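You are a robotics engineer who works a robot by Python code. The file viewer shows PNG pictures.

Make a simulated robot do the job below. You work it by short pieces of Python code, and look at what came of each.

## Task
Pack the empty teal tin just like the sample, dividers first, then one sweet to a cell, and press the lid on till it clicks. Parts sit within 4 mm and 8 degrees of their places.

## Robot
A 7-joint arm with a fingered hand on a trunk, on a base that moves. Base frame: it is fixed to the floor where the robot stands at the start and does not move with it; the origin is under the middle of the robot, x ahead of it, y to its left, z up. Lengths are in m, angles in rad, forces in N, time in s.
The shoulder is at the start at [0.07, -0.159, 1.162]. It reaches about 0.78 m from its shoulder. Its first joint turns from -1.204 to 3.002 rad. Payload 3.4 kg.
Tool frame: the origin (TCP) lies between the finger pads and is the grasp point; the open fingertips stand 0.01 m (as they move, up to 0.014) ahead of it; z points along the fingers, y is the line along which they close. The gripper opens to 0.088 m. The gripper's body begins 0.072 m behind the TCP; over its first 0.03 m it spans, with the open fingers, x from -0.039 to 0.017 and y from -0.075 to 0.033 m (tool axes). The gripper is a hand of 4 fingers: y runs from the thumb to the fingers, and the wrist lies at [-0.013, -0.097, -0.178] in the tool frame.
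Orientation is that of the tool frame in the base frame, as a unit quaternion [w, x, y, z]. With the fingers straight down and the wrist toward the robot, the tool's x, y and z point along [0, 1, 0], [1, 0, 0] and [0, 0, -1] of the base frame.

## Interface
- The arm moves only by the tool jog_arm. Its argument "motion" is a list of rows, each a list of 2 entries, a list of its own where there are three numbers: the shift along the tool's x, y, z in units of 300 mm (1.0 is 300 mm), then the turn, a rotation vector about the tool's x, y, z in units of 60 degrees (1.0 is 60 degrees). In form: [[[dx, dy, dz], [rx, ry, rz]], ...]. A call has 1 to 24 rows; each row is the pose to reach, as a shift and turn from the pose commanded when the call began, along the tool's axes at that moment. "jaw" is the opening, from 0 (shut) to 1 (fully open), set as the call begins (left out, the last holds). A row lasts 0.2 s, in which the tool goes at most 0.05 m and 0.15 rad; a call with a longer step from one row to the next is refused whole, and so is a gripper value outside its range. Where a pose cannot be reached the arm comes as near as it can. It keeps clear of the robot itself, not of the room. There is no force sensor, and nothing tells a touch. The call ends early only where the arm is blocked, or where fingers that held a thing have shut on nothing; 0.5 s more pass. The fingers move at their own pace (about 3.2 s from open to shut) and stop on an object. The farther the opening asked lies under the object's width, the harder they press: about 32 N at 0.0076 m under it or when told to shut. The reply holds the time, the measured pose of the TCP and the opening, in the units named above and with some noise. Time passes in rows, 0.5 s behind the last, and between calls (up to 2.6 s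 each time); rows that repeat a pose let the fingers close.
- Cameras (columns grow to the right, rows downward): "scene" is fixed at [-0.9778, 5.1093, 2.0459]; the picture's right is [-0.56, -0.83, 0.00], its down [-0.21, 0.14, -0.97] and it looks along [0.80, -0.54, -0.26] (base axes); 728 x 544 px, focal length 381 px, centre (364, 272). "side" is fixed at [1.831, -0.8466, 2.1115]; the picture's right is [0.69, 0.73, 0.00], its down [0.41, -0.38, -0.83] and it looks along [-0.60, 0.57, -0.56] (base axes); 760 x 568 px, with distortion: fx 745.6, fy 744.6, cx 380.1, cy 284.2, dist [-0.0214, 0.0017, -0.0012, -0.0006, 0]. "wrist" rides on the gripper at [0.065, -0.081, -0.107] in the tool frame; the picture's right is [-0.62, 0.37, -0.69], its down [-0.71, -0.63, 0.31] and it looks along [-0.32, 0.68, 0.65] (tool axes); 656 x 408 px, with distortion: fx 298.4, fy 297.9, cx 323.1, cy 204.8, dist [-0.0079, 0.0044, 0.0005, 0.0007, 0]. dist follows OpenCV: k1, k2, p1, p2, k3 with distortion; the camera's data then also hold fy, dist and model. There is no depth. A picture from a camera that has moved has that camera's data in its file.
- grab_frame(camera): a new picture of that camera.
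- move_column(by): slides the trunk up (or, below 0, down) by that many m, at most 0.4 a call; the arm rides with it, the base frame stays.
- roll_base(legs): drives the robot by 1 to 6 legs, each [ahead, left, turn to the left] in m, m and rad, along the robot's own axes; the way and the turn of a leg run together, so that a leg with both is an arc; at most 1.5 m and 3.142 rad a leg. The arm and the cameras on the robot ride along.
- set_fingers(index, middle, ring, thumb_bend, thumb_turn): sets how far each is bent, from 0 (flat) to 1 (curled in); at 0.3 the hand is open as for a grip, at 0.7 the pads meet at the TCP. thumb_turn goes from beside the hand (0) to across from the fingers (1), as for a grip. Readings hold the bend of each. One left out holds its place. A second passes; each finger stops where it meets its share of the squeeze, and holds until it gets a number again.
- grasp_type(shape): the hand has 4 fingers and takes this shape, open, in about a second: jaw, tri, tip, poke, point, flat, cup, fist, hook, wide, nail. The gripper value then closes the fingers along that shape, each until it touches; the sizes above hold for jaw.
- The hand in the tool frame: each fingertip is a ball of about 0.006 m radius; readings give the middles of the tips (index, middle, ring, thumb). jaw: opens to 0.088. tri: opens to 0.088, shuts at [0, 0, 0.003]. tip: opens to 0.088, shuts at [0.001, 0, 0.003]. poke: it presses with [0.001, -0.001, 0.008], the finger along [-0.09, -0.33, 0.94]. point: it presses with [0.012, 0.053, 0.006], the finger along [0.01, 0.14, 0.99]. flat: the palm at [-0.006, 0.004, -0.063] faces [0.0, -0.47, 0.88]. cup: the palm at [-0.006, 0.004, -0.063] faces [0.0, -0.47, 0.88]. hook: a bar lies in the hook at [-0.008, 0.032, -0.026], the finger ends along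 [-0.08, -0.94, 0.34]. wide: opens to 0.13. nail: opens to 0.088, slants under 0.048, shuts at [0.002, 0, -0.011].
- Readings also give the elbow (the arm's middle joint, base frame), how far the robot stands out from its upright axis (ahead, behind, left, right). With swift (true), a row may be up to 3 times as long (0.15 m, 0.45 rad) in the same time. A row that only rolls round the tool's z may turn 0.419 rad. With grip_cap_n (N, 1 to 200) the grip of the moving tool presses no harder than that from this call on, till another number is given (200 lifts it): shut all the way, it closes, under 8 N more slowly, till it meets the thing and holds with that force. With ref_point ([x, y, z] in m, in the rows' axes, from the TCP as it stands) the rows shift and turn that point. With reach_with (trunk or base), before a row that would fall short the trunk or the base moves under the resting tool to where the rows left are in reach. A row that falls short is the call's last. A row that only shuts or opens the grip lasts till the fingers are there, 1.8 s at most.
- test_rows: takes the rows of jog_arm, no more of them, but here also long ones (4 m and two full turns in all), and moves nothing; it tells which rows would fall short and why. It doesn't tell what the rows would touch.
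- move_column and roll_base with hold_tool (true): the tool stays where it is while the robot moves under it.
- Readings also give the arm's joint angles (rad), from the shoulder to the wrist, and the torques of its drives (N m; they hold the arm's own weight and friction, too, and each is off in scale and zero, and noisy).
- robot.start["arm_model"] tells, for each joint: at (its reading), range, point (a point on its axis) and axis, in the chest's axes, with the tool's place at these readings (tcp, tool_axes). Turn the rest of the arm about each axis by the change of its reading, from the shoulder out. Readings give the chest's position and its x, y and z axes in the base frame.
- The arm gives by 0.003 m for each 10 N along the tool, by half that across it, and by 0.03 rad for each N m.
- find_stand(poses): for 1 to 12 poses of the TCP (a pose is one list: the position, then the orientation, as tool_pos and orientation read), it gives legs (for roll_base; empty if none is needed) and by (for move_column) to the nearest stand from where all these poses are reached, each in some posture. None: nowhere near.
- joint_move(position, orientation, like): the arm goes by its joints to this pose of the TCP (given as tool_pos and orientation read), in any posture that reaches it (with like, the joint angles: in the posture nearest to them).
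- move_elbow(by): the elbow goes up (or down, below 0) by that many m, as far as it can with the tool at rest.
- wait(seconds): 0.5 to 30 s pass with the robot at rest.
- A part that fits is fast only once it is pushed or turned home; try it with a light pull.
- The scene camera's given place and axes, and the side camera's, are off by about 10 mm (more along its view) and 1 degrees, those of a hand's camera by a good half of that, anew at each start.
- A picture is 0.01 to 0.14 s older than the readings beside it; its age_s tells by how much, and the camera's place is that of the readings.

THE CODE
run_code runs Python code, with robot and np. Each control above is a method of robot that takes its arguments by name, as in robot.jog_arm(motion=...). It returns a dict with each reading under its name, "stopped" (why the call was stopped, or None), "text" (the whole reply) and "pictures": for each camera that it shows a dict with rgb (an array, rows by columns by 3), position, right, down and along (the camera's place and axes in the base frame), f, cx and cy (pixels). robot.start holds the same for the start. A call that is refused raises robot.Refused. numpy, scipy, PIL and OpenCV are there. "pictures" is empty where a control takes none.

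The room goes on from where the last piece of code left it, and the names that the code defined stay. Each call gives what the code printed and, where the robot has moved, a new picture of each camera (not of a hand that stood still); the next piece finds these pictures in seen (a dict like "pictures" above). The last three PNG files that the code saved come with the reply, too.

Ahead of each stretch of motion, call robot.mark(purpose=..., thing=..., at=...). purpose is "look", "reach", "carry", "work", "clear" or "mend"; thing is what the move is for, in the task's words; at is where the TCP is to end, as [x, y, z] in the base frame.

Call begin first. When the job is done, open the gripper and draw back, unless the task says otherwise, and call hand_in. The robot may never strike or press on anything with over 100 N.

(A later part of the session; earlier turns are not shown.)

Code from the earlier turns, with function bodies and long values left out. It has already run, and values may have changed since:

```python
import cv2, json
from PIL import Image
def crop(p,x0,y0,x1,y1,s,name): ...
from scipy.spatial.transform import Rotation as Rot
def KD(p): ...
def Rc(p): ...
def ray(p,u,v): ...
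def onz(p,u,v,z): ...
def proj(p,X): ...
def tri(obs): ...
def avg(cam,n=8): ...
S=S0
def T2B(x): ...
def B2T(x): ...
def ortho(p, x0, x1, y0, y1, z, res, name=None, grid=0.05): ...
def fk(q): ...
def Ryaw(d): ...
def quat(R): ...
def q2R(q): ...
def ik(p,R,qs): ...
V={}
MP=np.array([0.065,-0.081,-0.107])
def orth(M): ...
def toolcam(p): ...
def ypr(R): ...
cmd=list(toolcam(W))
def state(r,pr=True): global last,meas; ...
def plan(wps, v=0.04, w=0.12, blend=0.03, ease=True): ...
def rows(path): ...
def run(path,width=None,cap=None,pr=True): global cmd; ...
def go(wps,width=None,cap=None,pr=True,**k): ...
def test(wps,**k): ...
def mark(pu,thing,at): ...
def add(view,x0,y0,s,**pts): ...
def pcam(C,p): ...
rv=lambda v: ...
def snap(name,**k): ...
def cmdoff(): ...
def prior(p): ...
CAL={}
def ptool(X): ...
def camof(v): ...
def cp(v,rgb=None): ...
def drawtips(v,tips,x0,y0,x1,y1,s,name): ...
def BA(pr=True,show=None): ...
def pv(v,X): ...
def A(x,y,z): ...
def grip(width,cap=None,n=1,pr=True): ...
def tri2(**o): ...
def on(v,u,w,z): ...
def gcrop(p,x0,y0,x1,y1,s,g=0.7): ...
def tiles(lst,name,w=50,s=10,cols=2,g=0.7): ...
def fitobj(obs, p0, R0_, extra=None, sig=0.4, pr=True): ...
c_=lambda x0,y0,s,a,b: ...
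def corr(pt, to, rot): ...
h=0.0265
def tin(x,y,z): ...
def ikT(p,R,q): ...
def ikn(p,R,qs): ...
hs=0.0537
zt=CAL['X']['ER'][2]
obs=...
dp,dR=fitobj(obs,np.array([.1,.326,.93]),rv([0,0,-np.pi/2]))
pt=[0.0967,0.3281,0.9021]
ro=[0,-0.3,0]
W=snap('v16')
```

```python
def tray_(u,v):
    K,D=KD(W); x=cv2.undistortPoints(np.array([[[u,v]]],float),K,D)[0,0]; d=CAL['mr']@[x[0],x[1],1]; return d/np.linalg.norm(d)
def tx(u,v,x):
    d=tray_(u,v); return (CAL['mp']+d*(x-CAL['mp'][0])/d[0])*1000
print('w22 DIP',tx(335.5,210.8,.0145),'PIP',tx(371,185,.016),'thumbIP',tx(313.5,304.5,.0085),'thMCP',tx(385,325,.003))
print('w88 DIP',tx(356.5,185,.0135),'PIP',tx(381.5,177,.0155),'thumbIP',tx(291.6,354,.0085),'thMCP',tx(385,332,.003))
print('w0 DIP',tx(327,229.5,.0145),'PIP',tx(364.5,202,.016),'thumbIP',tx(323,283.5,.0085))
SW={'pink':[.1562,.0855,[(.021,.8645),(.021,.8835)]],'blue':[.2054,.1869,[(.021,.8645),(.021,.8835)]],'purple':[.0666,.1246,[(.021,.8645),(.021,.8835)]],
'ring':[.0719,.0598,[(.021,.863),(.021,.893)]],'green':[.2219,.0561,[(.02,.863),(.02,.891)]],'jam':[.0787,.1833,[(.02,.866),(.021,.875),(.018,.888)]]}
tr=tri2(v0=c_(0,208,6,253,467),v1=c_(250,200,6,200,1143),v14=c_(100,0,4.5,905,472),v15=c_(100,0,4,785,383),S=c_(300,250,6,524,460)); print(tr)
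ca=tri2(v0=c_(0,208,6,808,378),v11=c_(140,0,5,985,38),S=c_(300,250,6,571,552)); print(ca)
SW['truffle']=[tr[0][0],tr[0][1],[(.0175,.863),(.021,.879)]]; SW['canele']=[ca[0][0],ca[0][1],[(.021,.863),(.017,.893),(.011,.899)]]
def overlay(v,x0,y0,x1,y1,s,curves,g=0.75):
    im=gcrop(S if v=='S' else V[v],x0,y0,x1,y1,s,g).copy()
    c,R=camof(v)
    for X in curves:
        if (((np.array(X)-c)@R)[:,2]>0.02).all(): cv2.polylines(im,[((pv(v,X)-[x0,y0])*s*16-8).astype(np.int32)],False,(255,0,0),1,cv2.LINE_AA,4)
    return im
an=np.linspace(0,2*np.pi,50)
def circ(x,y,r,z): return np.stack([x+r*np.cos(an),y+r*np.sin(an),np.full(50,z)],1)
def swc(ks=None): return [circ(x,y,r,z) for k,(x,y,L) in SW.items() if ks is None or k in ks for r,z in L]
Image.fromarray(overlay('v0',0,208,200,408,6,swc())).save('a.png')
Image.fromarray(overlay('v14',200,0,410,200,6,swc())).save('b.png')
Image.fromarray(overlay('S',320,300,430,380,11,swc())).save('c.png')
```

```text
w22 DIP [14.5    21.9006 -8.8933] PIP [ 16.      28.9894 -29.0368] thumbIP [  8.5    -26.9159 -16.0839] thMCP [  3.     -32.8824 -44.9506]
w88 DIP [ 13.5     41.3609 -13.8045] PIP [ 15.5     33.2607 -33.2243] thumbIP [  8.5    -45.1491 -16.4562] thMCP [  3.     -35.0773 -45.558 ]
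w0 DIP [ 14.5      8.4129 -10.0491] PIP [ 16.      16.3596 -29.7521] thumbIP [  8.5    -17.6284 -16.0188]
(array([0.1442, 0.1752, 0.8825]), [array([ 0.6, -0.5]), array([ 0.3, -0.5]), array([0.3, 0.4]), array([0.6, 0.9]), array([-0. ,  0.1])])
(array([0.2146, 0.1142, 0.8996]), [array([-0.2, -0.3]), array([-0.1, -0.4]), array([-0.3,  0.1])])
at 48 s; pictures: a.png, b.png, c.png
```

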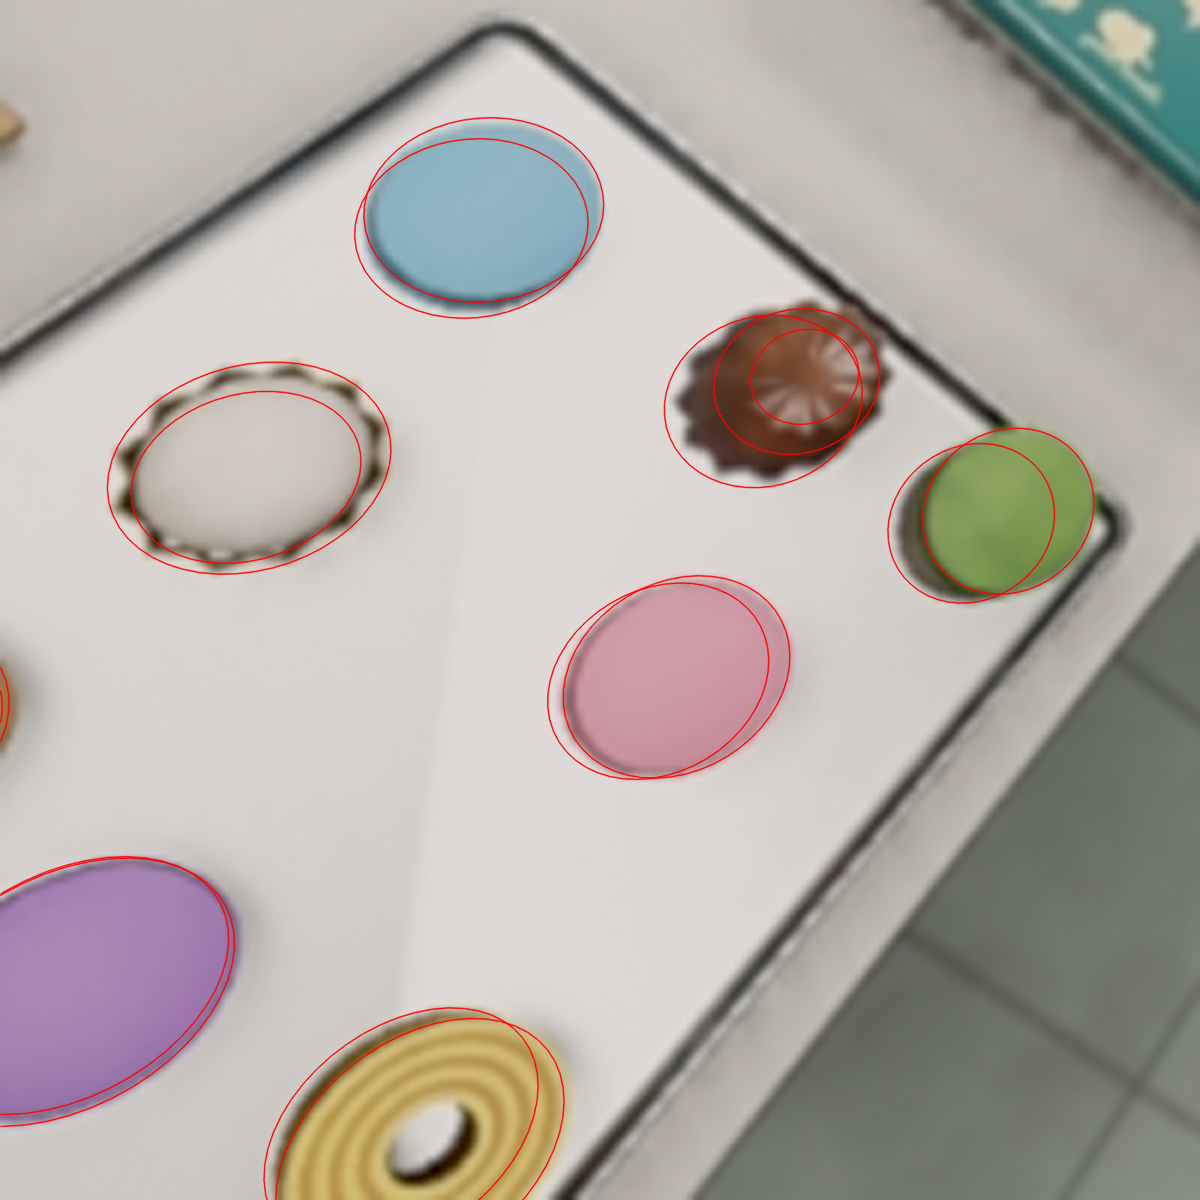

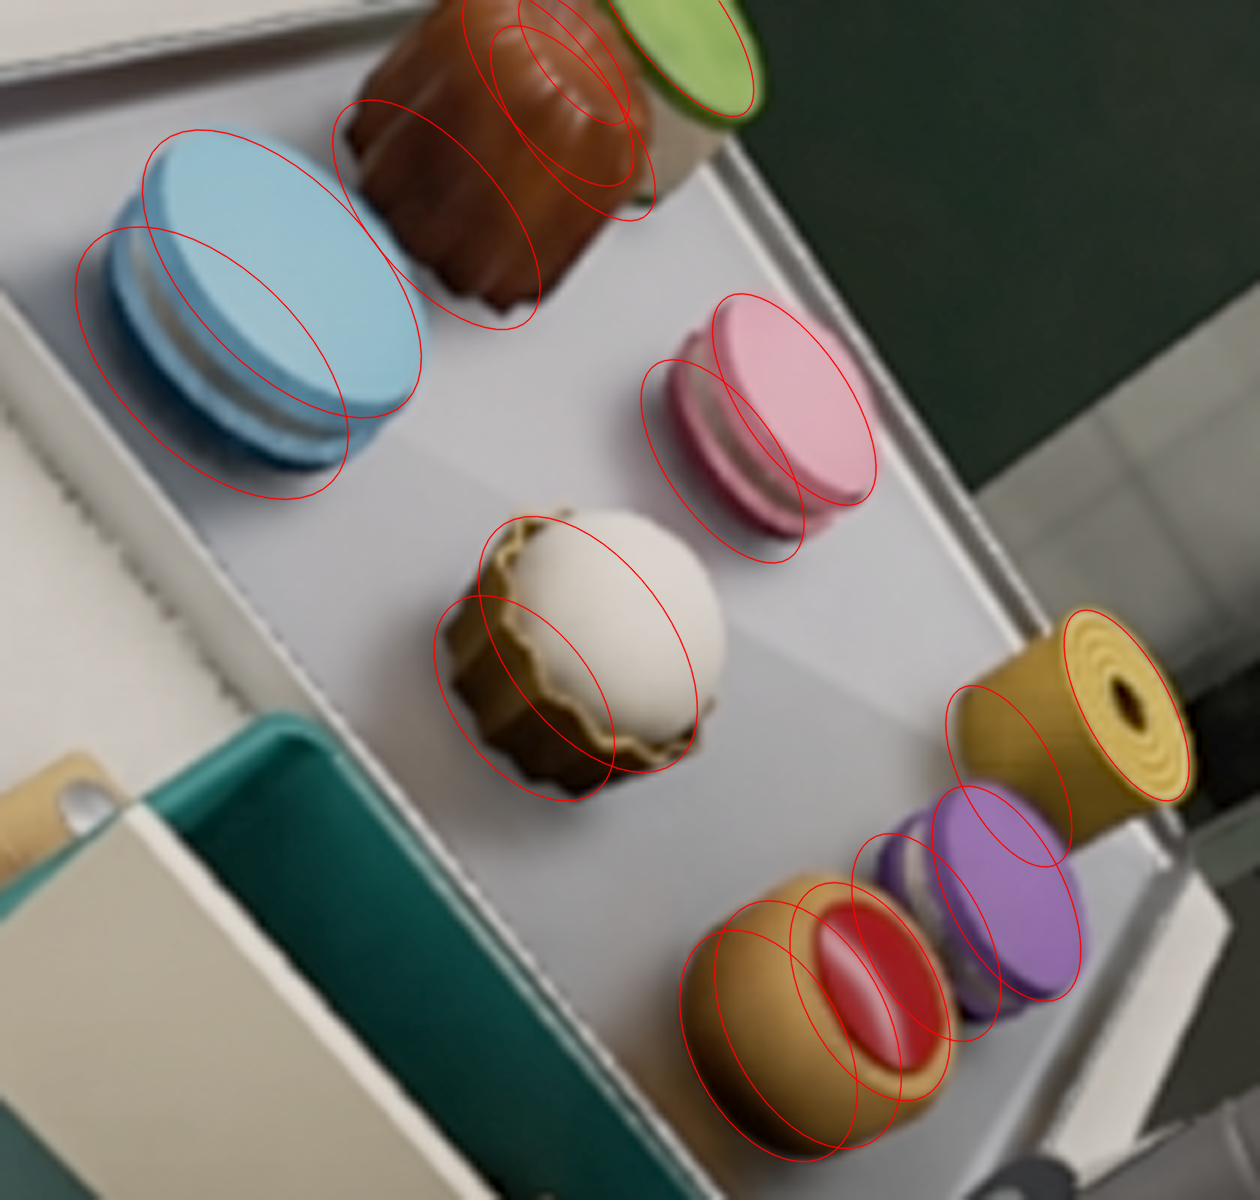

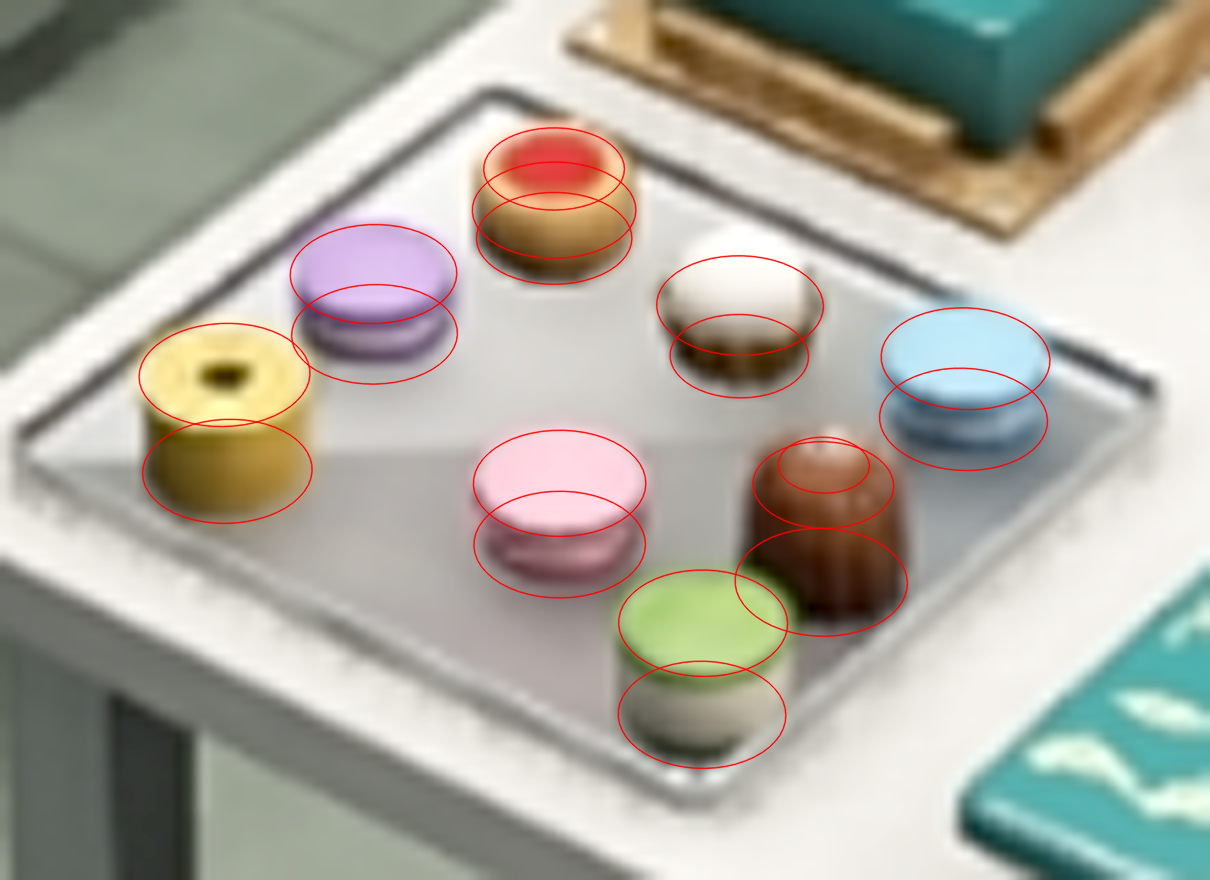

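```python
def sph(v,X,r):
    c,_=camof(v); d=X-c; d/=np.linalg.norm(d); a=np.cross(d,[0,0,1]);a/=np.linalg.norm(a);b=np.cross(d,a)
    return X+r*(np.outer(np.cos(an),a)+np.outer(np.sin(an),b))
def toolof(v):
    return CAL['tools'][v] if v in CAL['tools'] else prior(V[v])
def sideov(v,balls,s=16,w=26,extra=[]):
    t,R=toolof(v); u=pv('S',t+[0,0,.02])[0].astype(int); x0,y0=u[0]-w,u[1]-w
    im=gcrop(V[v]['side'],x0,y0,x0+2*w,y0+2*w,s,0.6).copy()
    for X in [sph('S',t+R@np.array(b[:3])/1000,b[3]/1000) for b in balls]+extra:
        cv2.polylines(im,[((pv('S',X)-[x0,y0])*s*16-8).astype(np.int32)],False,(255,0,0),1,cv2.LINE_AA,4)
    return im
def wristov(v,balls,x0=270,y0=150,x1=480,y1=380,s=5,extra=[]):
    t,R=toolof(v); return overlay(v,x0,y0,x1,y1,s,[sph(v,t+R@np.array(b[:3])/1000,b[3]/1000) for b in balls]+extra,0.6)
balls=[(-7,16.7,3.2,5.7),(-7,26.5,-4.8,6),(-7,34,-26,6.5),(6.8,16.7,2.7,5.7),(6,26.5,-4.8,6),(6.5,33.5,-26,6.5),(-.2,-16.3,2,6.5),(-3,-23,-9.5,7),(-5,-27,-38,11)]
Image.fromarray(np.hstack([sideov('v3',balls),sideov('v2',balls)])).save('a.png')
Image.fromarray(wristov('v2',balls)).save('b.png')
balls=[(-23,49.7,-.3,5.7),(5.8,48.8,2.1,5.7),(5.5,46.5,-10,6),(6.5,38.5,-30,6.5),(.2,-49.7,.9,6.5),(-3,-42.7,-9.9,7),(-5,-29,-38,11)]
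V['v0']['side']=V['v0']['side']
Image.fromarray(np.hstack([sideov('v0',balls,12,36),sideov('v1',[(-7,16.7,3.2,5.7),(-7,26.5,-4.8,6),(-7,34,-26,6.5),(-.2,-16.3,2,6.5),(-3,-23,-9.5,7)],12,36)])).save('c.png')
```

```text
at 48 s; pictures: a.png, b.png, c.png
```

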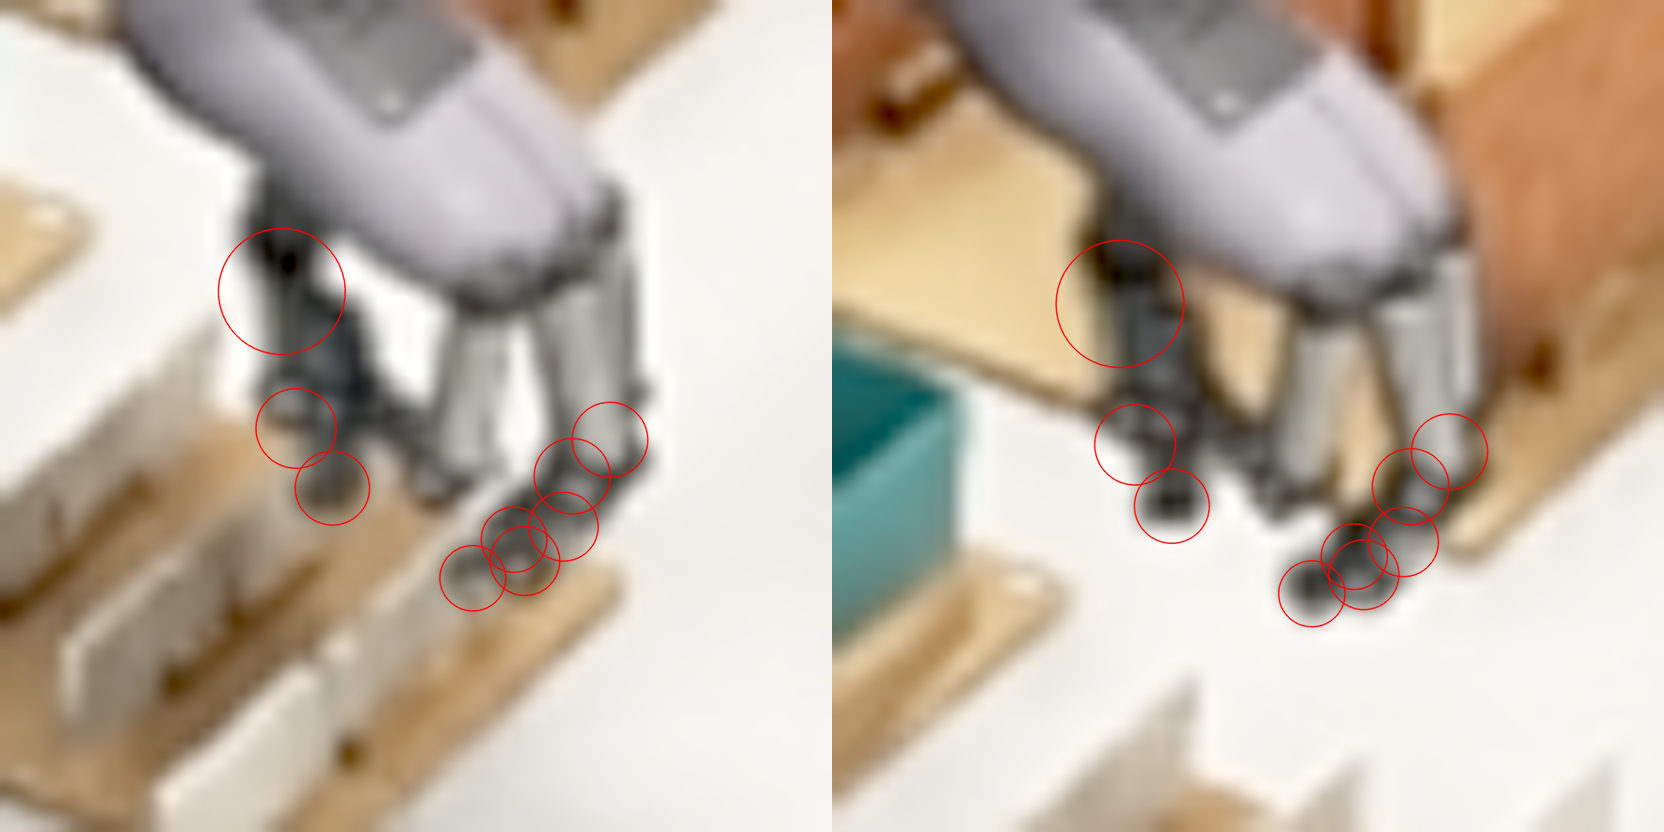

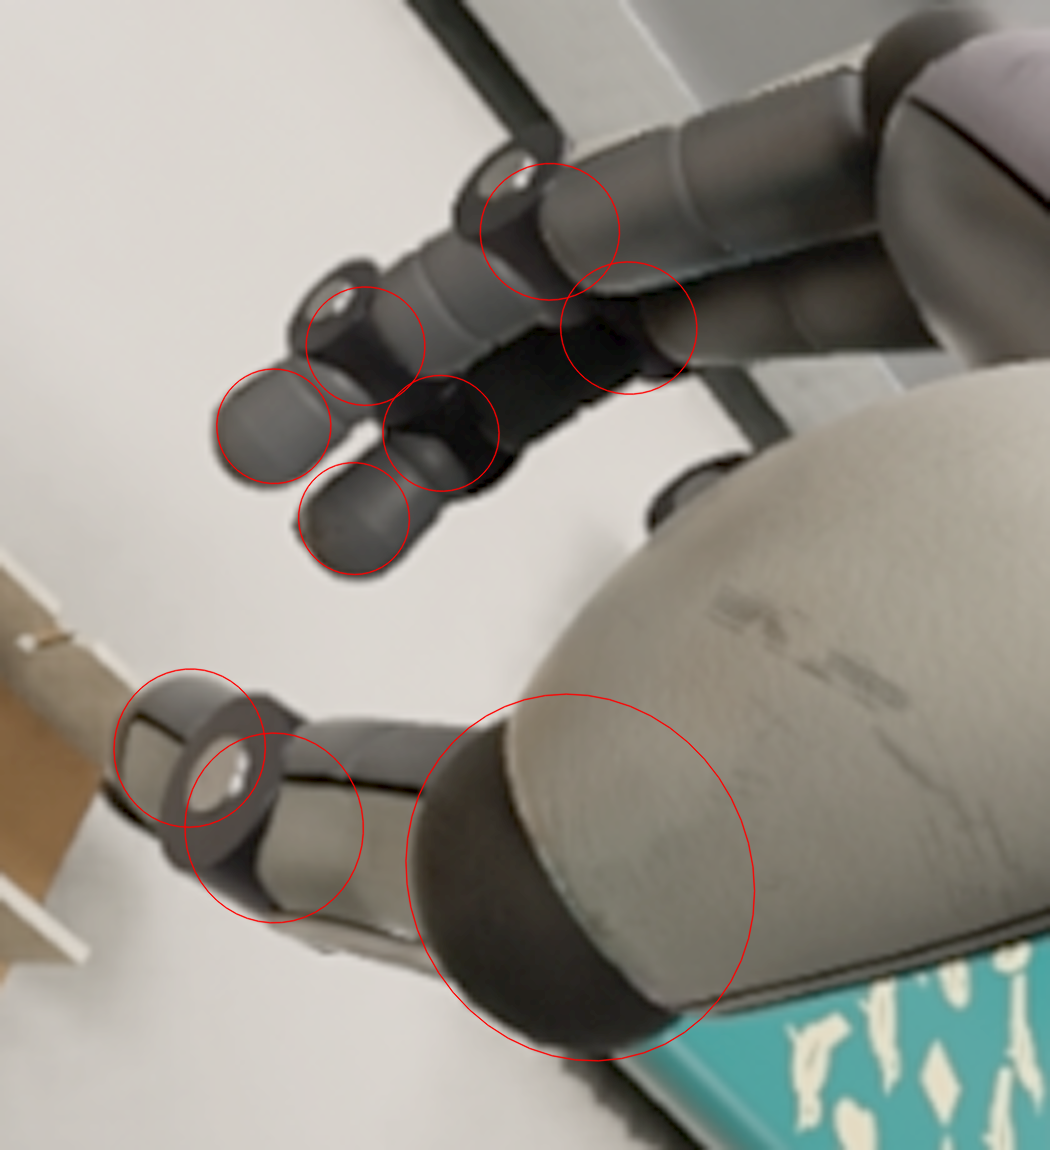

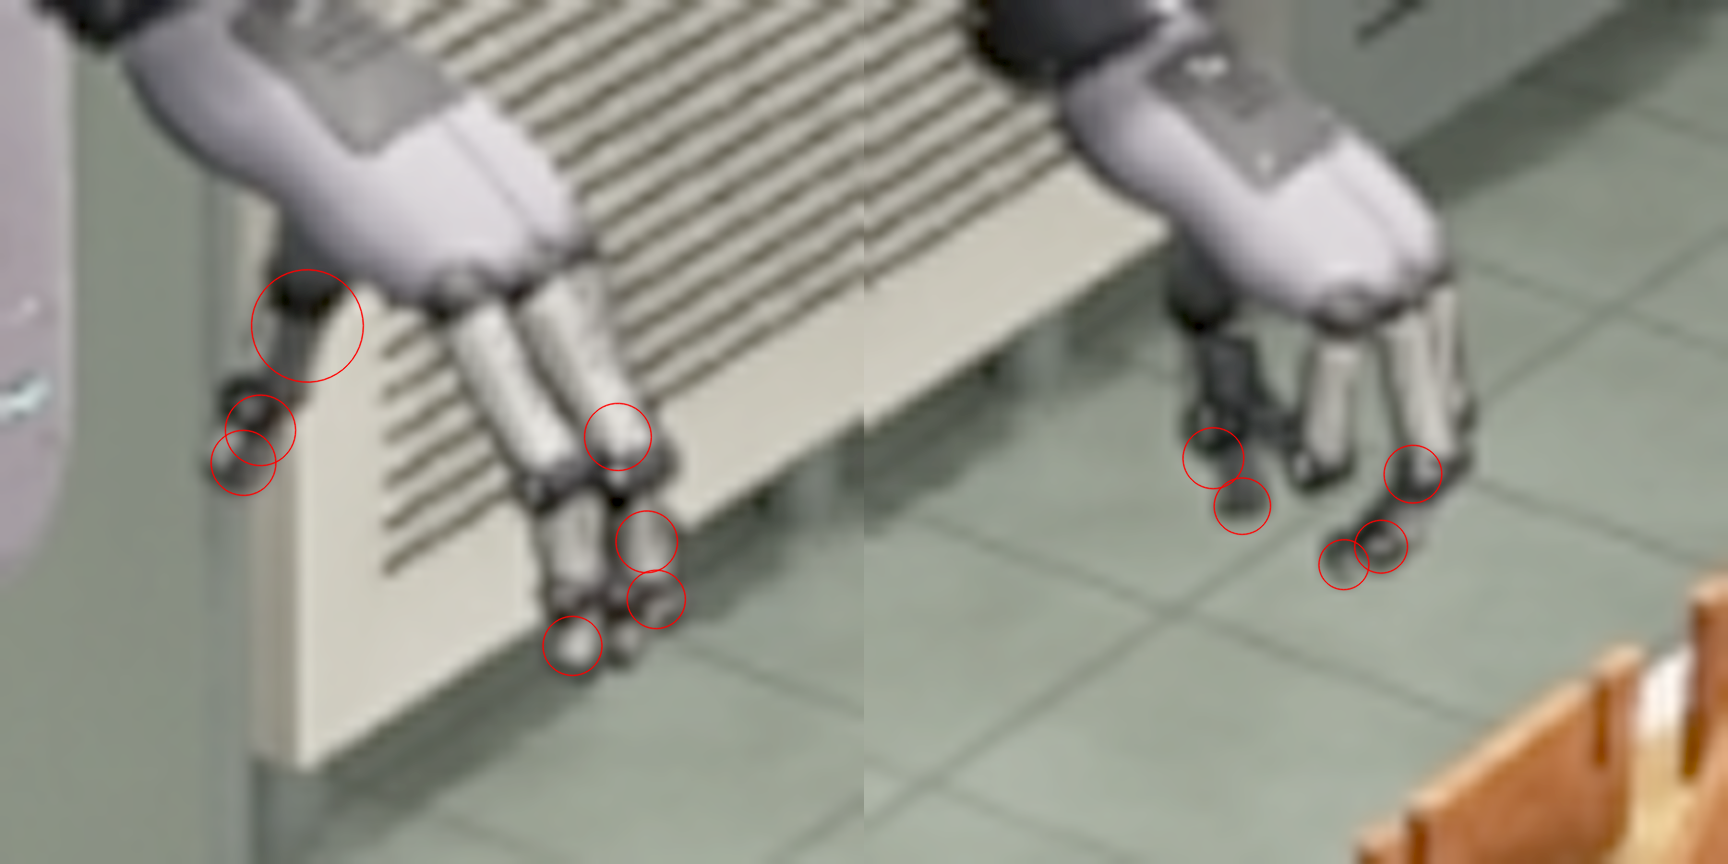

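```python
def fingers(r,op=0.8):
    yi=r+5.7+op; ai=np.radians(np.interp(yi,[16.7,48.8],[52,-7])); bi=np.radians(np.interp(yi,[16.7,48.8],[27,-19]))
    ti=np.array([0,yi,0.]); di=ti+12.5*np.array([0,np.sin(ai),-np.cos(ai)])+[1,0,0]; pi_=di+20.3*np.array([0,np.sin(bi),-np.cos(bi)])+[2,0,0]
    yt=r+6.5+op; at=np.radians(np.interp(yt,[16.3,49.7],[29,-24])); tt=np.array([0,-yt,0.]); it=tt+16.5*np.array([0,-np.sin(at),-np.cos(at)]); mt=np.array([0,-32,-46.])
    s=np.linspace(0,1,8)[:,None]
    X=np.vstack([a+(b-a)*s for a,b in [(ti,di),(di,pi_),(tt,it),(it,mt)]]); rr=np.repeat([5.7,5.9,6.5,6.8],8)
    return X,rr
HX,HY=54.7,82.2
BOX=[([-HX-2,-HY-2,0],[-HX,HY+2,42]),([HX,-HY-2,0],[HX+2,HY+2,42]),([-HX,-HY-2,0],[HX,-HY,42]),([-HX,HY,0],[HX,HY+2,42]),([-1.2,-HY,0],[1.2,HY,27]),([-HX,26.1,0],[HX,28.5,27]),([-HX,-28.5,0],[HX,-26.1,27]),([-5.8,74.7,0],[5.8,HY,21]),([-5.8,-HY,0],[5.8,-74.7,21])]
BL=np.array([b[0] for b in BOX],float);BH=np.array([b[1] for b in BOX],float)
def clear(X,rr):
    d=np.linalg.norm(np.maximum(np.maximum(BL[None]-X[:,None],X[:,None]-BH[None]),0),axis=2).min(1)-rr
    return d[:16].min(),d[16:].min()
CELL={'jam':(-28,55.3),'ring':(-28,0),'truffle':(-28,-55.3),'canele':(28,55.3),'pink':(28,0),'green':(28,-55.3)}
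GR={'jam':19.5,'ring':21,'truffle':17.5,'canele':17.5,'pink':21,'green':20}
for k in CELL:
    X,rr=fingers(GR[k]); out=[]
    for y0 in [-135,-45,45,135]:
        best=(99,)
        for dy in [0,-3,3,-6,6,-10,10,-20,20,-30,30,-45,45]:
            for sh in [0,-1,1]:
                R=Ryaw(y0+dy); Y=(X+[0,sh,0])@R.T+[*CELL[k],0]
                for hh in np.arange(50,14,-0.5):
                    if min(clear(Y+[0,0,hh],rr))<-0.7: break
                if hh+.5<best[0]: best=(float(hh+.5),y0+dy,sh)
        out.append(best)
    print(k,out)
TC=np.array([0.0967,0.3537,0]);TY=0.6
for y in [-135,-180,-225]:
    print(y,robot.test_rows(motion=rows([(cmd[0]+[0,0,.06],cmd[1])]+[(tin(.028,-.055,.95),Ryaw(a)) for a in np.linspace(-100,y,4)]+[(tin(.028,-.055,.9),Ryaw(y))]))['text'].split('\n')[0])
print(robot.test_rows(motion=rows([(cmd[0]+[0,0,.06],cmd[1]),(np.array([.2146,.114,.9]),Ryaw(-45)),(tin(.028,.055,.96),Ryaw(-135)),(tin(.028,.055,.9),Ryaw(-135))]))['text'].split('\n')[0])
```

```text
jam [(34.5, -135, -1), (27.5, -45, 1), (36.0, 45, -1), (36.0, 132, -1)]
ring [(30.5, -129, 1), (28.5, -48, 1), (28.5, 48, 1), (31.5, 125, 1)]
truffle [(35.0, -135, -1), (28.5, -42, 1), (22.0, 45, 1), (32.0, 129, 1)]
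canele [(22.0, -135, 1), (32.0, -51, 1), (35.0, 45, -1), (28.5, 138, 1)]
pink [(28.5, -132, 1), (31.5, -55, 1), (30.5, 51, 1), (28.5, 132, 1)]
green [(36.5, -135, -1), (36.5, -45, -1), (34.5, 45, -1), (28.0, 135, 1)]
-135 every row is in reach
-180 every row is in reach
-225 every row is in reach
every row is in reach
at 48 s; pictures: scene, wrist, side
```

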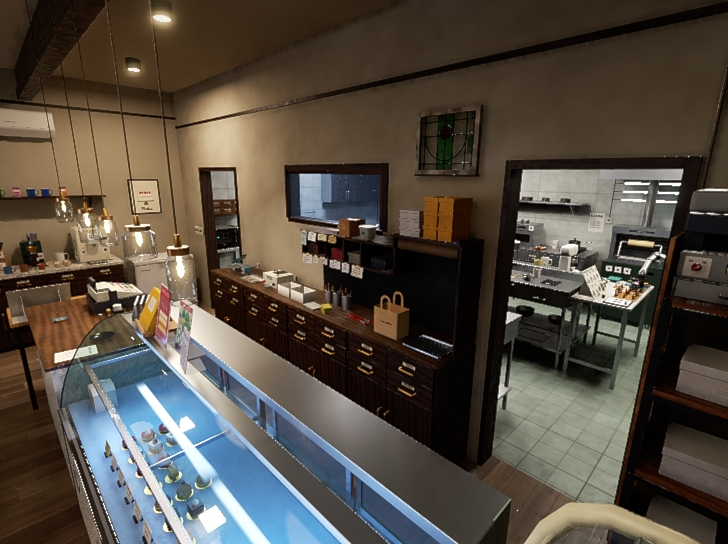

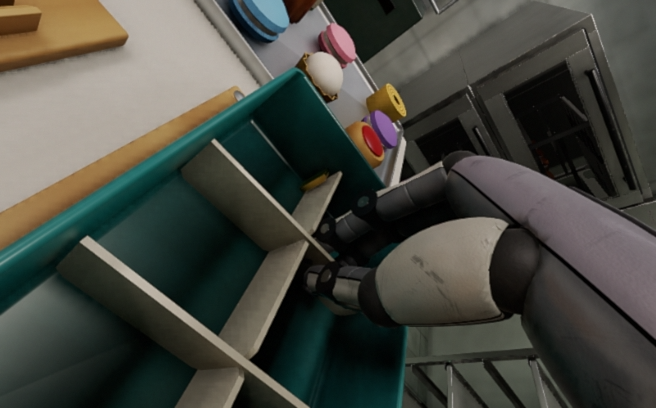

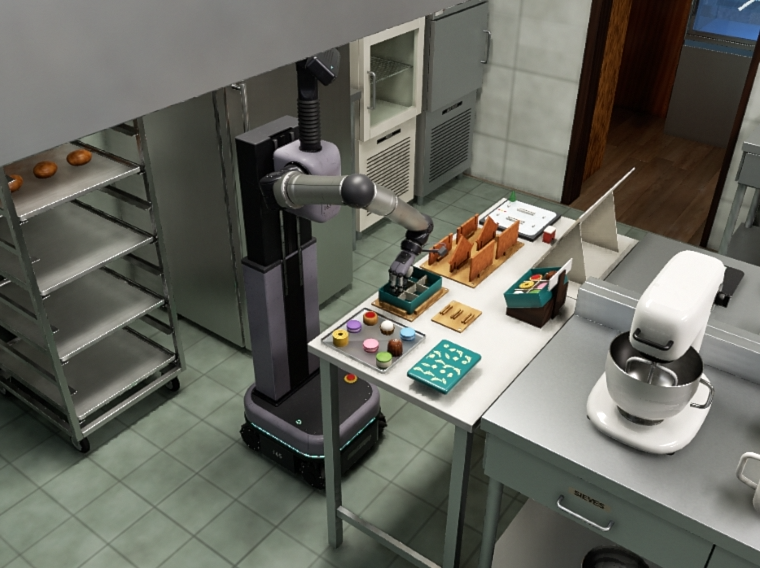

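```python
mark('clear','second short divider',[0.085,0.31,0.955])
grip(0.018)
go([(cmd[0]+[0,0,0.045],cmd[1]),([0.088,0.31,0.955],Ryaw(-95))],v=0.03,blend=0.012)
mark('reach','canele',[0.2146,0.114,0.896])
state(robot.grasp_type(shape='tip'))
go([([0.2146,0.1145,0.95],Ryaw(-135)),([0.2146,0.1145,0.922],Ryaw(-135))],v=0.035,width=0.05,blend=0.014)
W=snap('v17')
Image.fromarray(overlay('v17',150,170,420,400,5,swc())).save('a.png')
crop(W['side'],345,270,445,380,10,'c.png')
```

```text
t 49.7 stopped None cmd [0.0783 0.3261 0.8896] [ -1.14  -6.76 -89.05] | cam [0.0785 0.3265 0.8896] [ -1.36  -6.71 -88.87] | read [0.0781 0.3259 0.8894] w 0.0155
  tips [[0.0074, 0.0142, 0.0032], [-0.0077, 0.0156, 0.0042], [-0.0209, -0.0062, -0.0465], [-0.0002, -0.0165, 0.0033]] bend [0.62, 0.61, 0.95, 0.63, 1.0]
  q [1.904, 0.03, 0.859, 1.696, 1.808, 1.627, -0.138] tau [11.05, 0.78, 3.86, -1.95, -0.07, 0.49, 0.04] trunk [-0.785, 0.055]
t 51.0 stopped None cmd [0.088 0.31  0.955] [  0.   0. -95.] | cam [0.0875 0.3103 0.956 ] [ -0.19  -0.07 -94.88] | read [0.0881 0.3102 0.9541] w 0.0163
  tips [[0.0079, 0.0154, 0.0031], [-0.0077, 0.0156, 0.0042], [-0.0209, -0.006, -0.0458], [-0.0002, -0.0165, 0.0033]] bend [0.61, 0.61, 0.95, 0.63, 1.0]
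  q [2.061, 0.209, 0.934, 1.785, 1.894, 1.648, -0.161] tau [10.94, 1.09, 4.2, -2.31, 0.01, 0.49, -0.02] trunk [-0.785, 0.055]
t 51.9 stopped None cmd [0.088 0.31  0.955] [  0.   0. -95.] | cam [0.0877 0.3106 0.9565] [ -0.17  -0.15 -94.91] | read [0.0882 0.3104 0.9546] w 0.0812
  tips [[0.0001, 0.0461, 0.0031], [-0.0073, -0.0026, -0.0367], [-0.0209, -0.006, -0.0458], [-0.0004, -0.0488, 0.002]] bend [0.32, 0.91, 0.95, 0.33, 1.0]
  q [2.063, 0.209, 0.934, 1.785, 1.895, 1.649, -0.161] tau [10.58, 0.4, 4.01, -2.25, -0.1, 0.43, 0.04] trunk [-0.785, 0.055]
t 54.4 stopped None cmd [0.2146 0.1145 0.922 ] [   0.    0. -135.] | cam [0.2144 0.1127 0.9216] [   0.09   -0.1  -134.75] | read [0.2141 0.1121 0.9201] w 0.0488
  tips [[-0.0001, 0.0315, 0.003], [-0.0069, -0.0027, -0.0386], [-0.0209, -0.006, -0.0458], [-0.0001, -0.0315, 0.0019]] bend [0.47, 0.93, 0.95, 0.48, 1.0]
  q [1.787, 0.361, 0.749, 0.904, 1.958, 1.747, -0.433] tau [12.96, -1.12, 2.75, -3.31, -0.27, 0.28, -0.01] trunk [-0.785, 0.055]
at 54 s; pictures: scene, wrist, side, a.png, c.png
```

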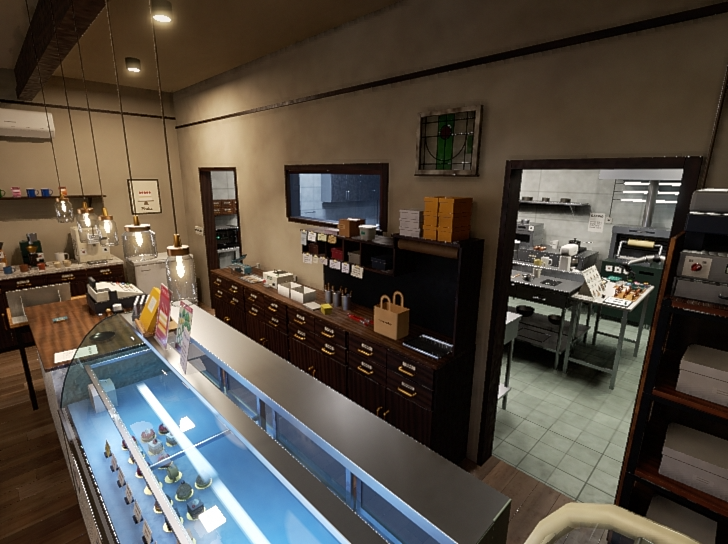

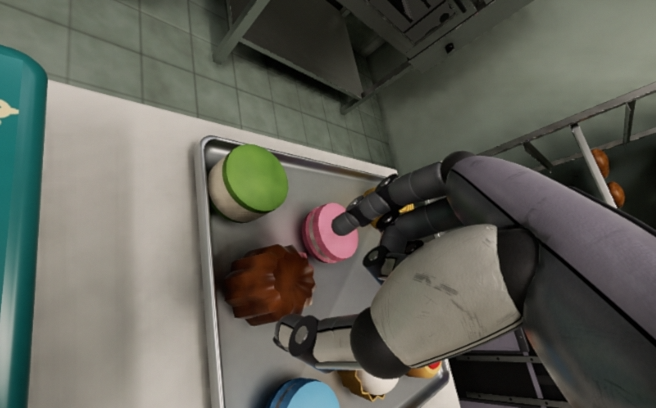

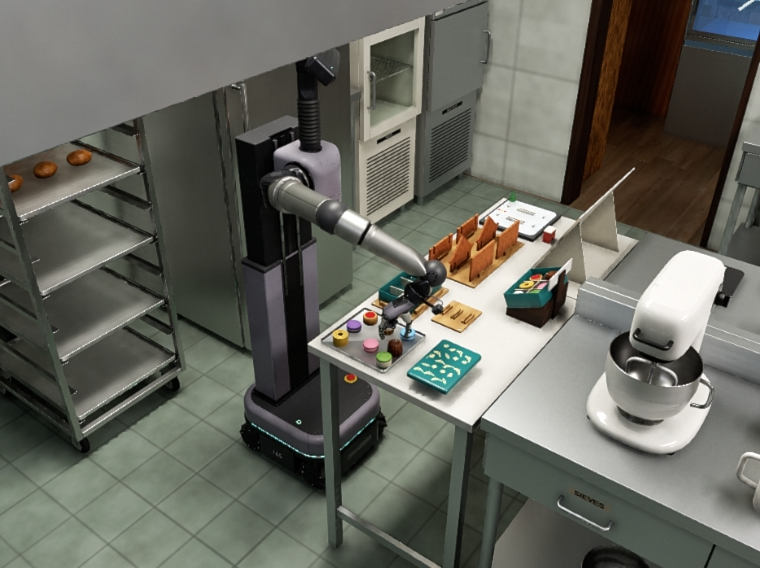

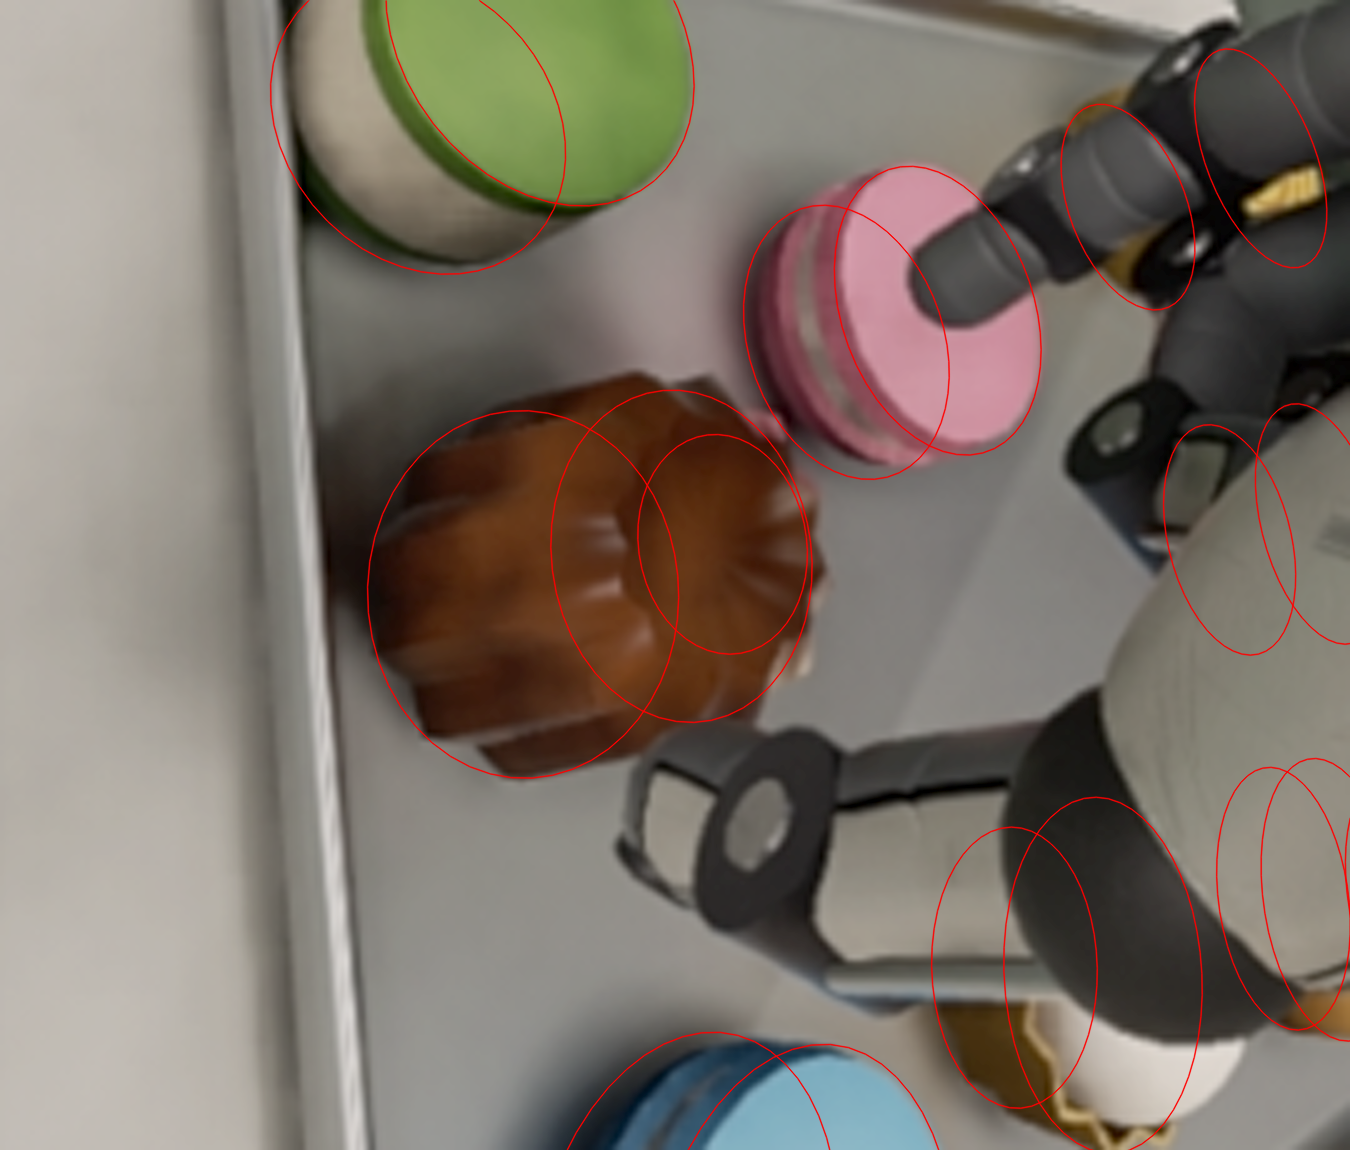

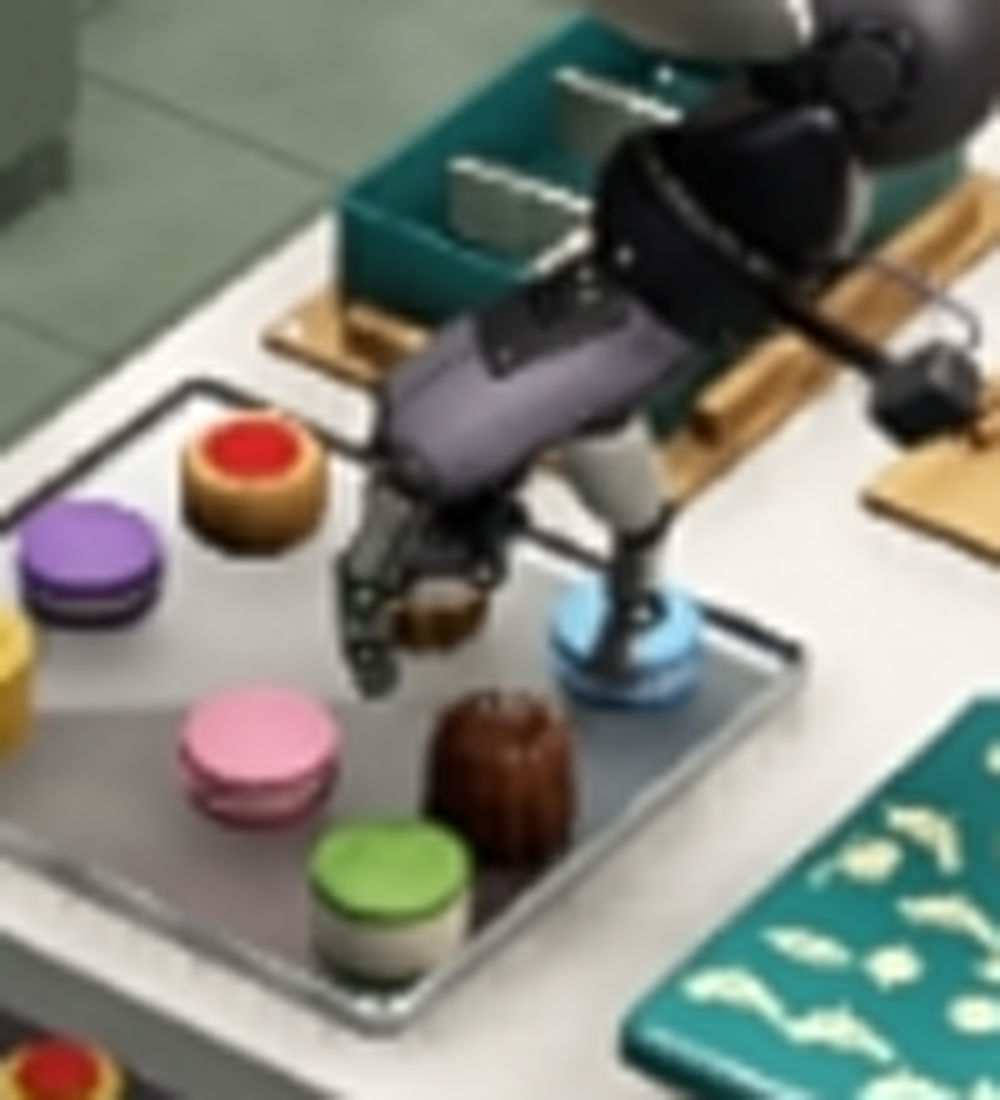

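```python
print(prior(W)[0]-cmd[0])
go([([0.2147,0.1149,0.8932],Ryaw(-135))],v=0.015)
grip(0,cap=5)
W=snap('v18')
Image.fromarray(overlay('v18',200,150,440,380,5,swc(['canele']))).save('a.png')
crop(W['side'],345,270,445,380,10,'c.png')
```

```text
[-0.0001 -0.0014 -0.001 ]
t 55.3 stopped None cmd [0.2147 0.1149 0.8932] [   0.    0. -135.] | cam [0.2162 0.1133 0.8936] [  -0.06   -0.09 -134.76] | read [0.2164 0.1125 0.8927] w 0.0488
  tips [[-0.0001, 0.0315, 0.003], [-0.0069, -0.0027, -0.0386], [-0.0209, -0.006, -0.0458], [-0.0001, -0.0315, 0.0019]] bend [0.47, 0.93, 0.95, 0.48, 1.0]
  q [1.714, 0.339, 0.747, 0.843, 1.95, 1.709, -0.443] tau [13.24, -0.4, 2.45, -3.28, -0.29, 0.29, -0.03] trunk [-0.785, 0.055]
t 57.7 stopped None cmd [0.2147 0.1149 0.8932] [   0.    0. -135.] | cam [0.2152 0.1125 0.8934] [  -0.03   -0.06 -134.74] | read [0.216  0.1122 0.8932] w 0.0321
  tips [[0.0, 0.0197, 0.0025], [-0.0076, -0.0013, -0.0465], [-0.0201, -0.0042, -0.0526], [-0.0004, -0.0224, 0.0021]] bend [0.56, 0.99, 1.0, 0.54, 1.0]
  q [1.717, 0.34, 0.747, 0.848, 1.95, 1.709, -0.442] tau [14.08, 0.01, 2.62, -2.81, -0.18, 0.43, 0.06] trunk [-0.785, 0.055]
at 58 s; pictures: scene, wrist, side, a.png, c.png
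```

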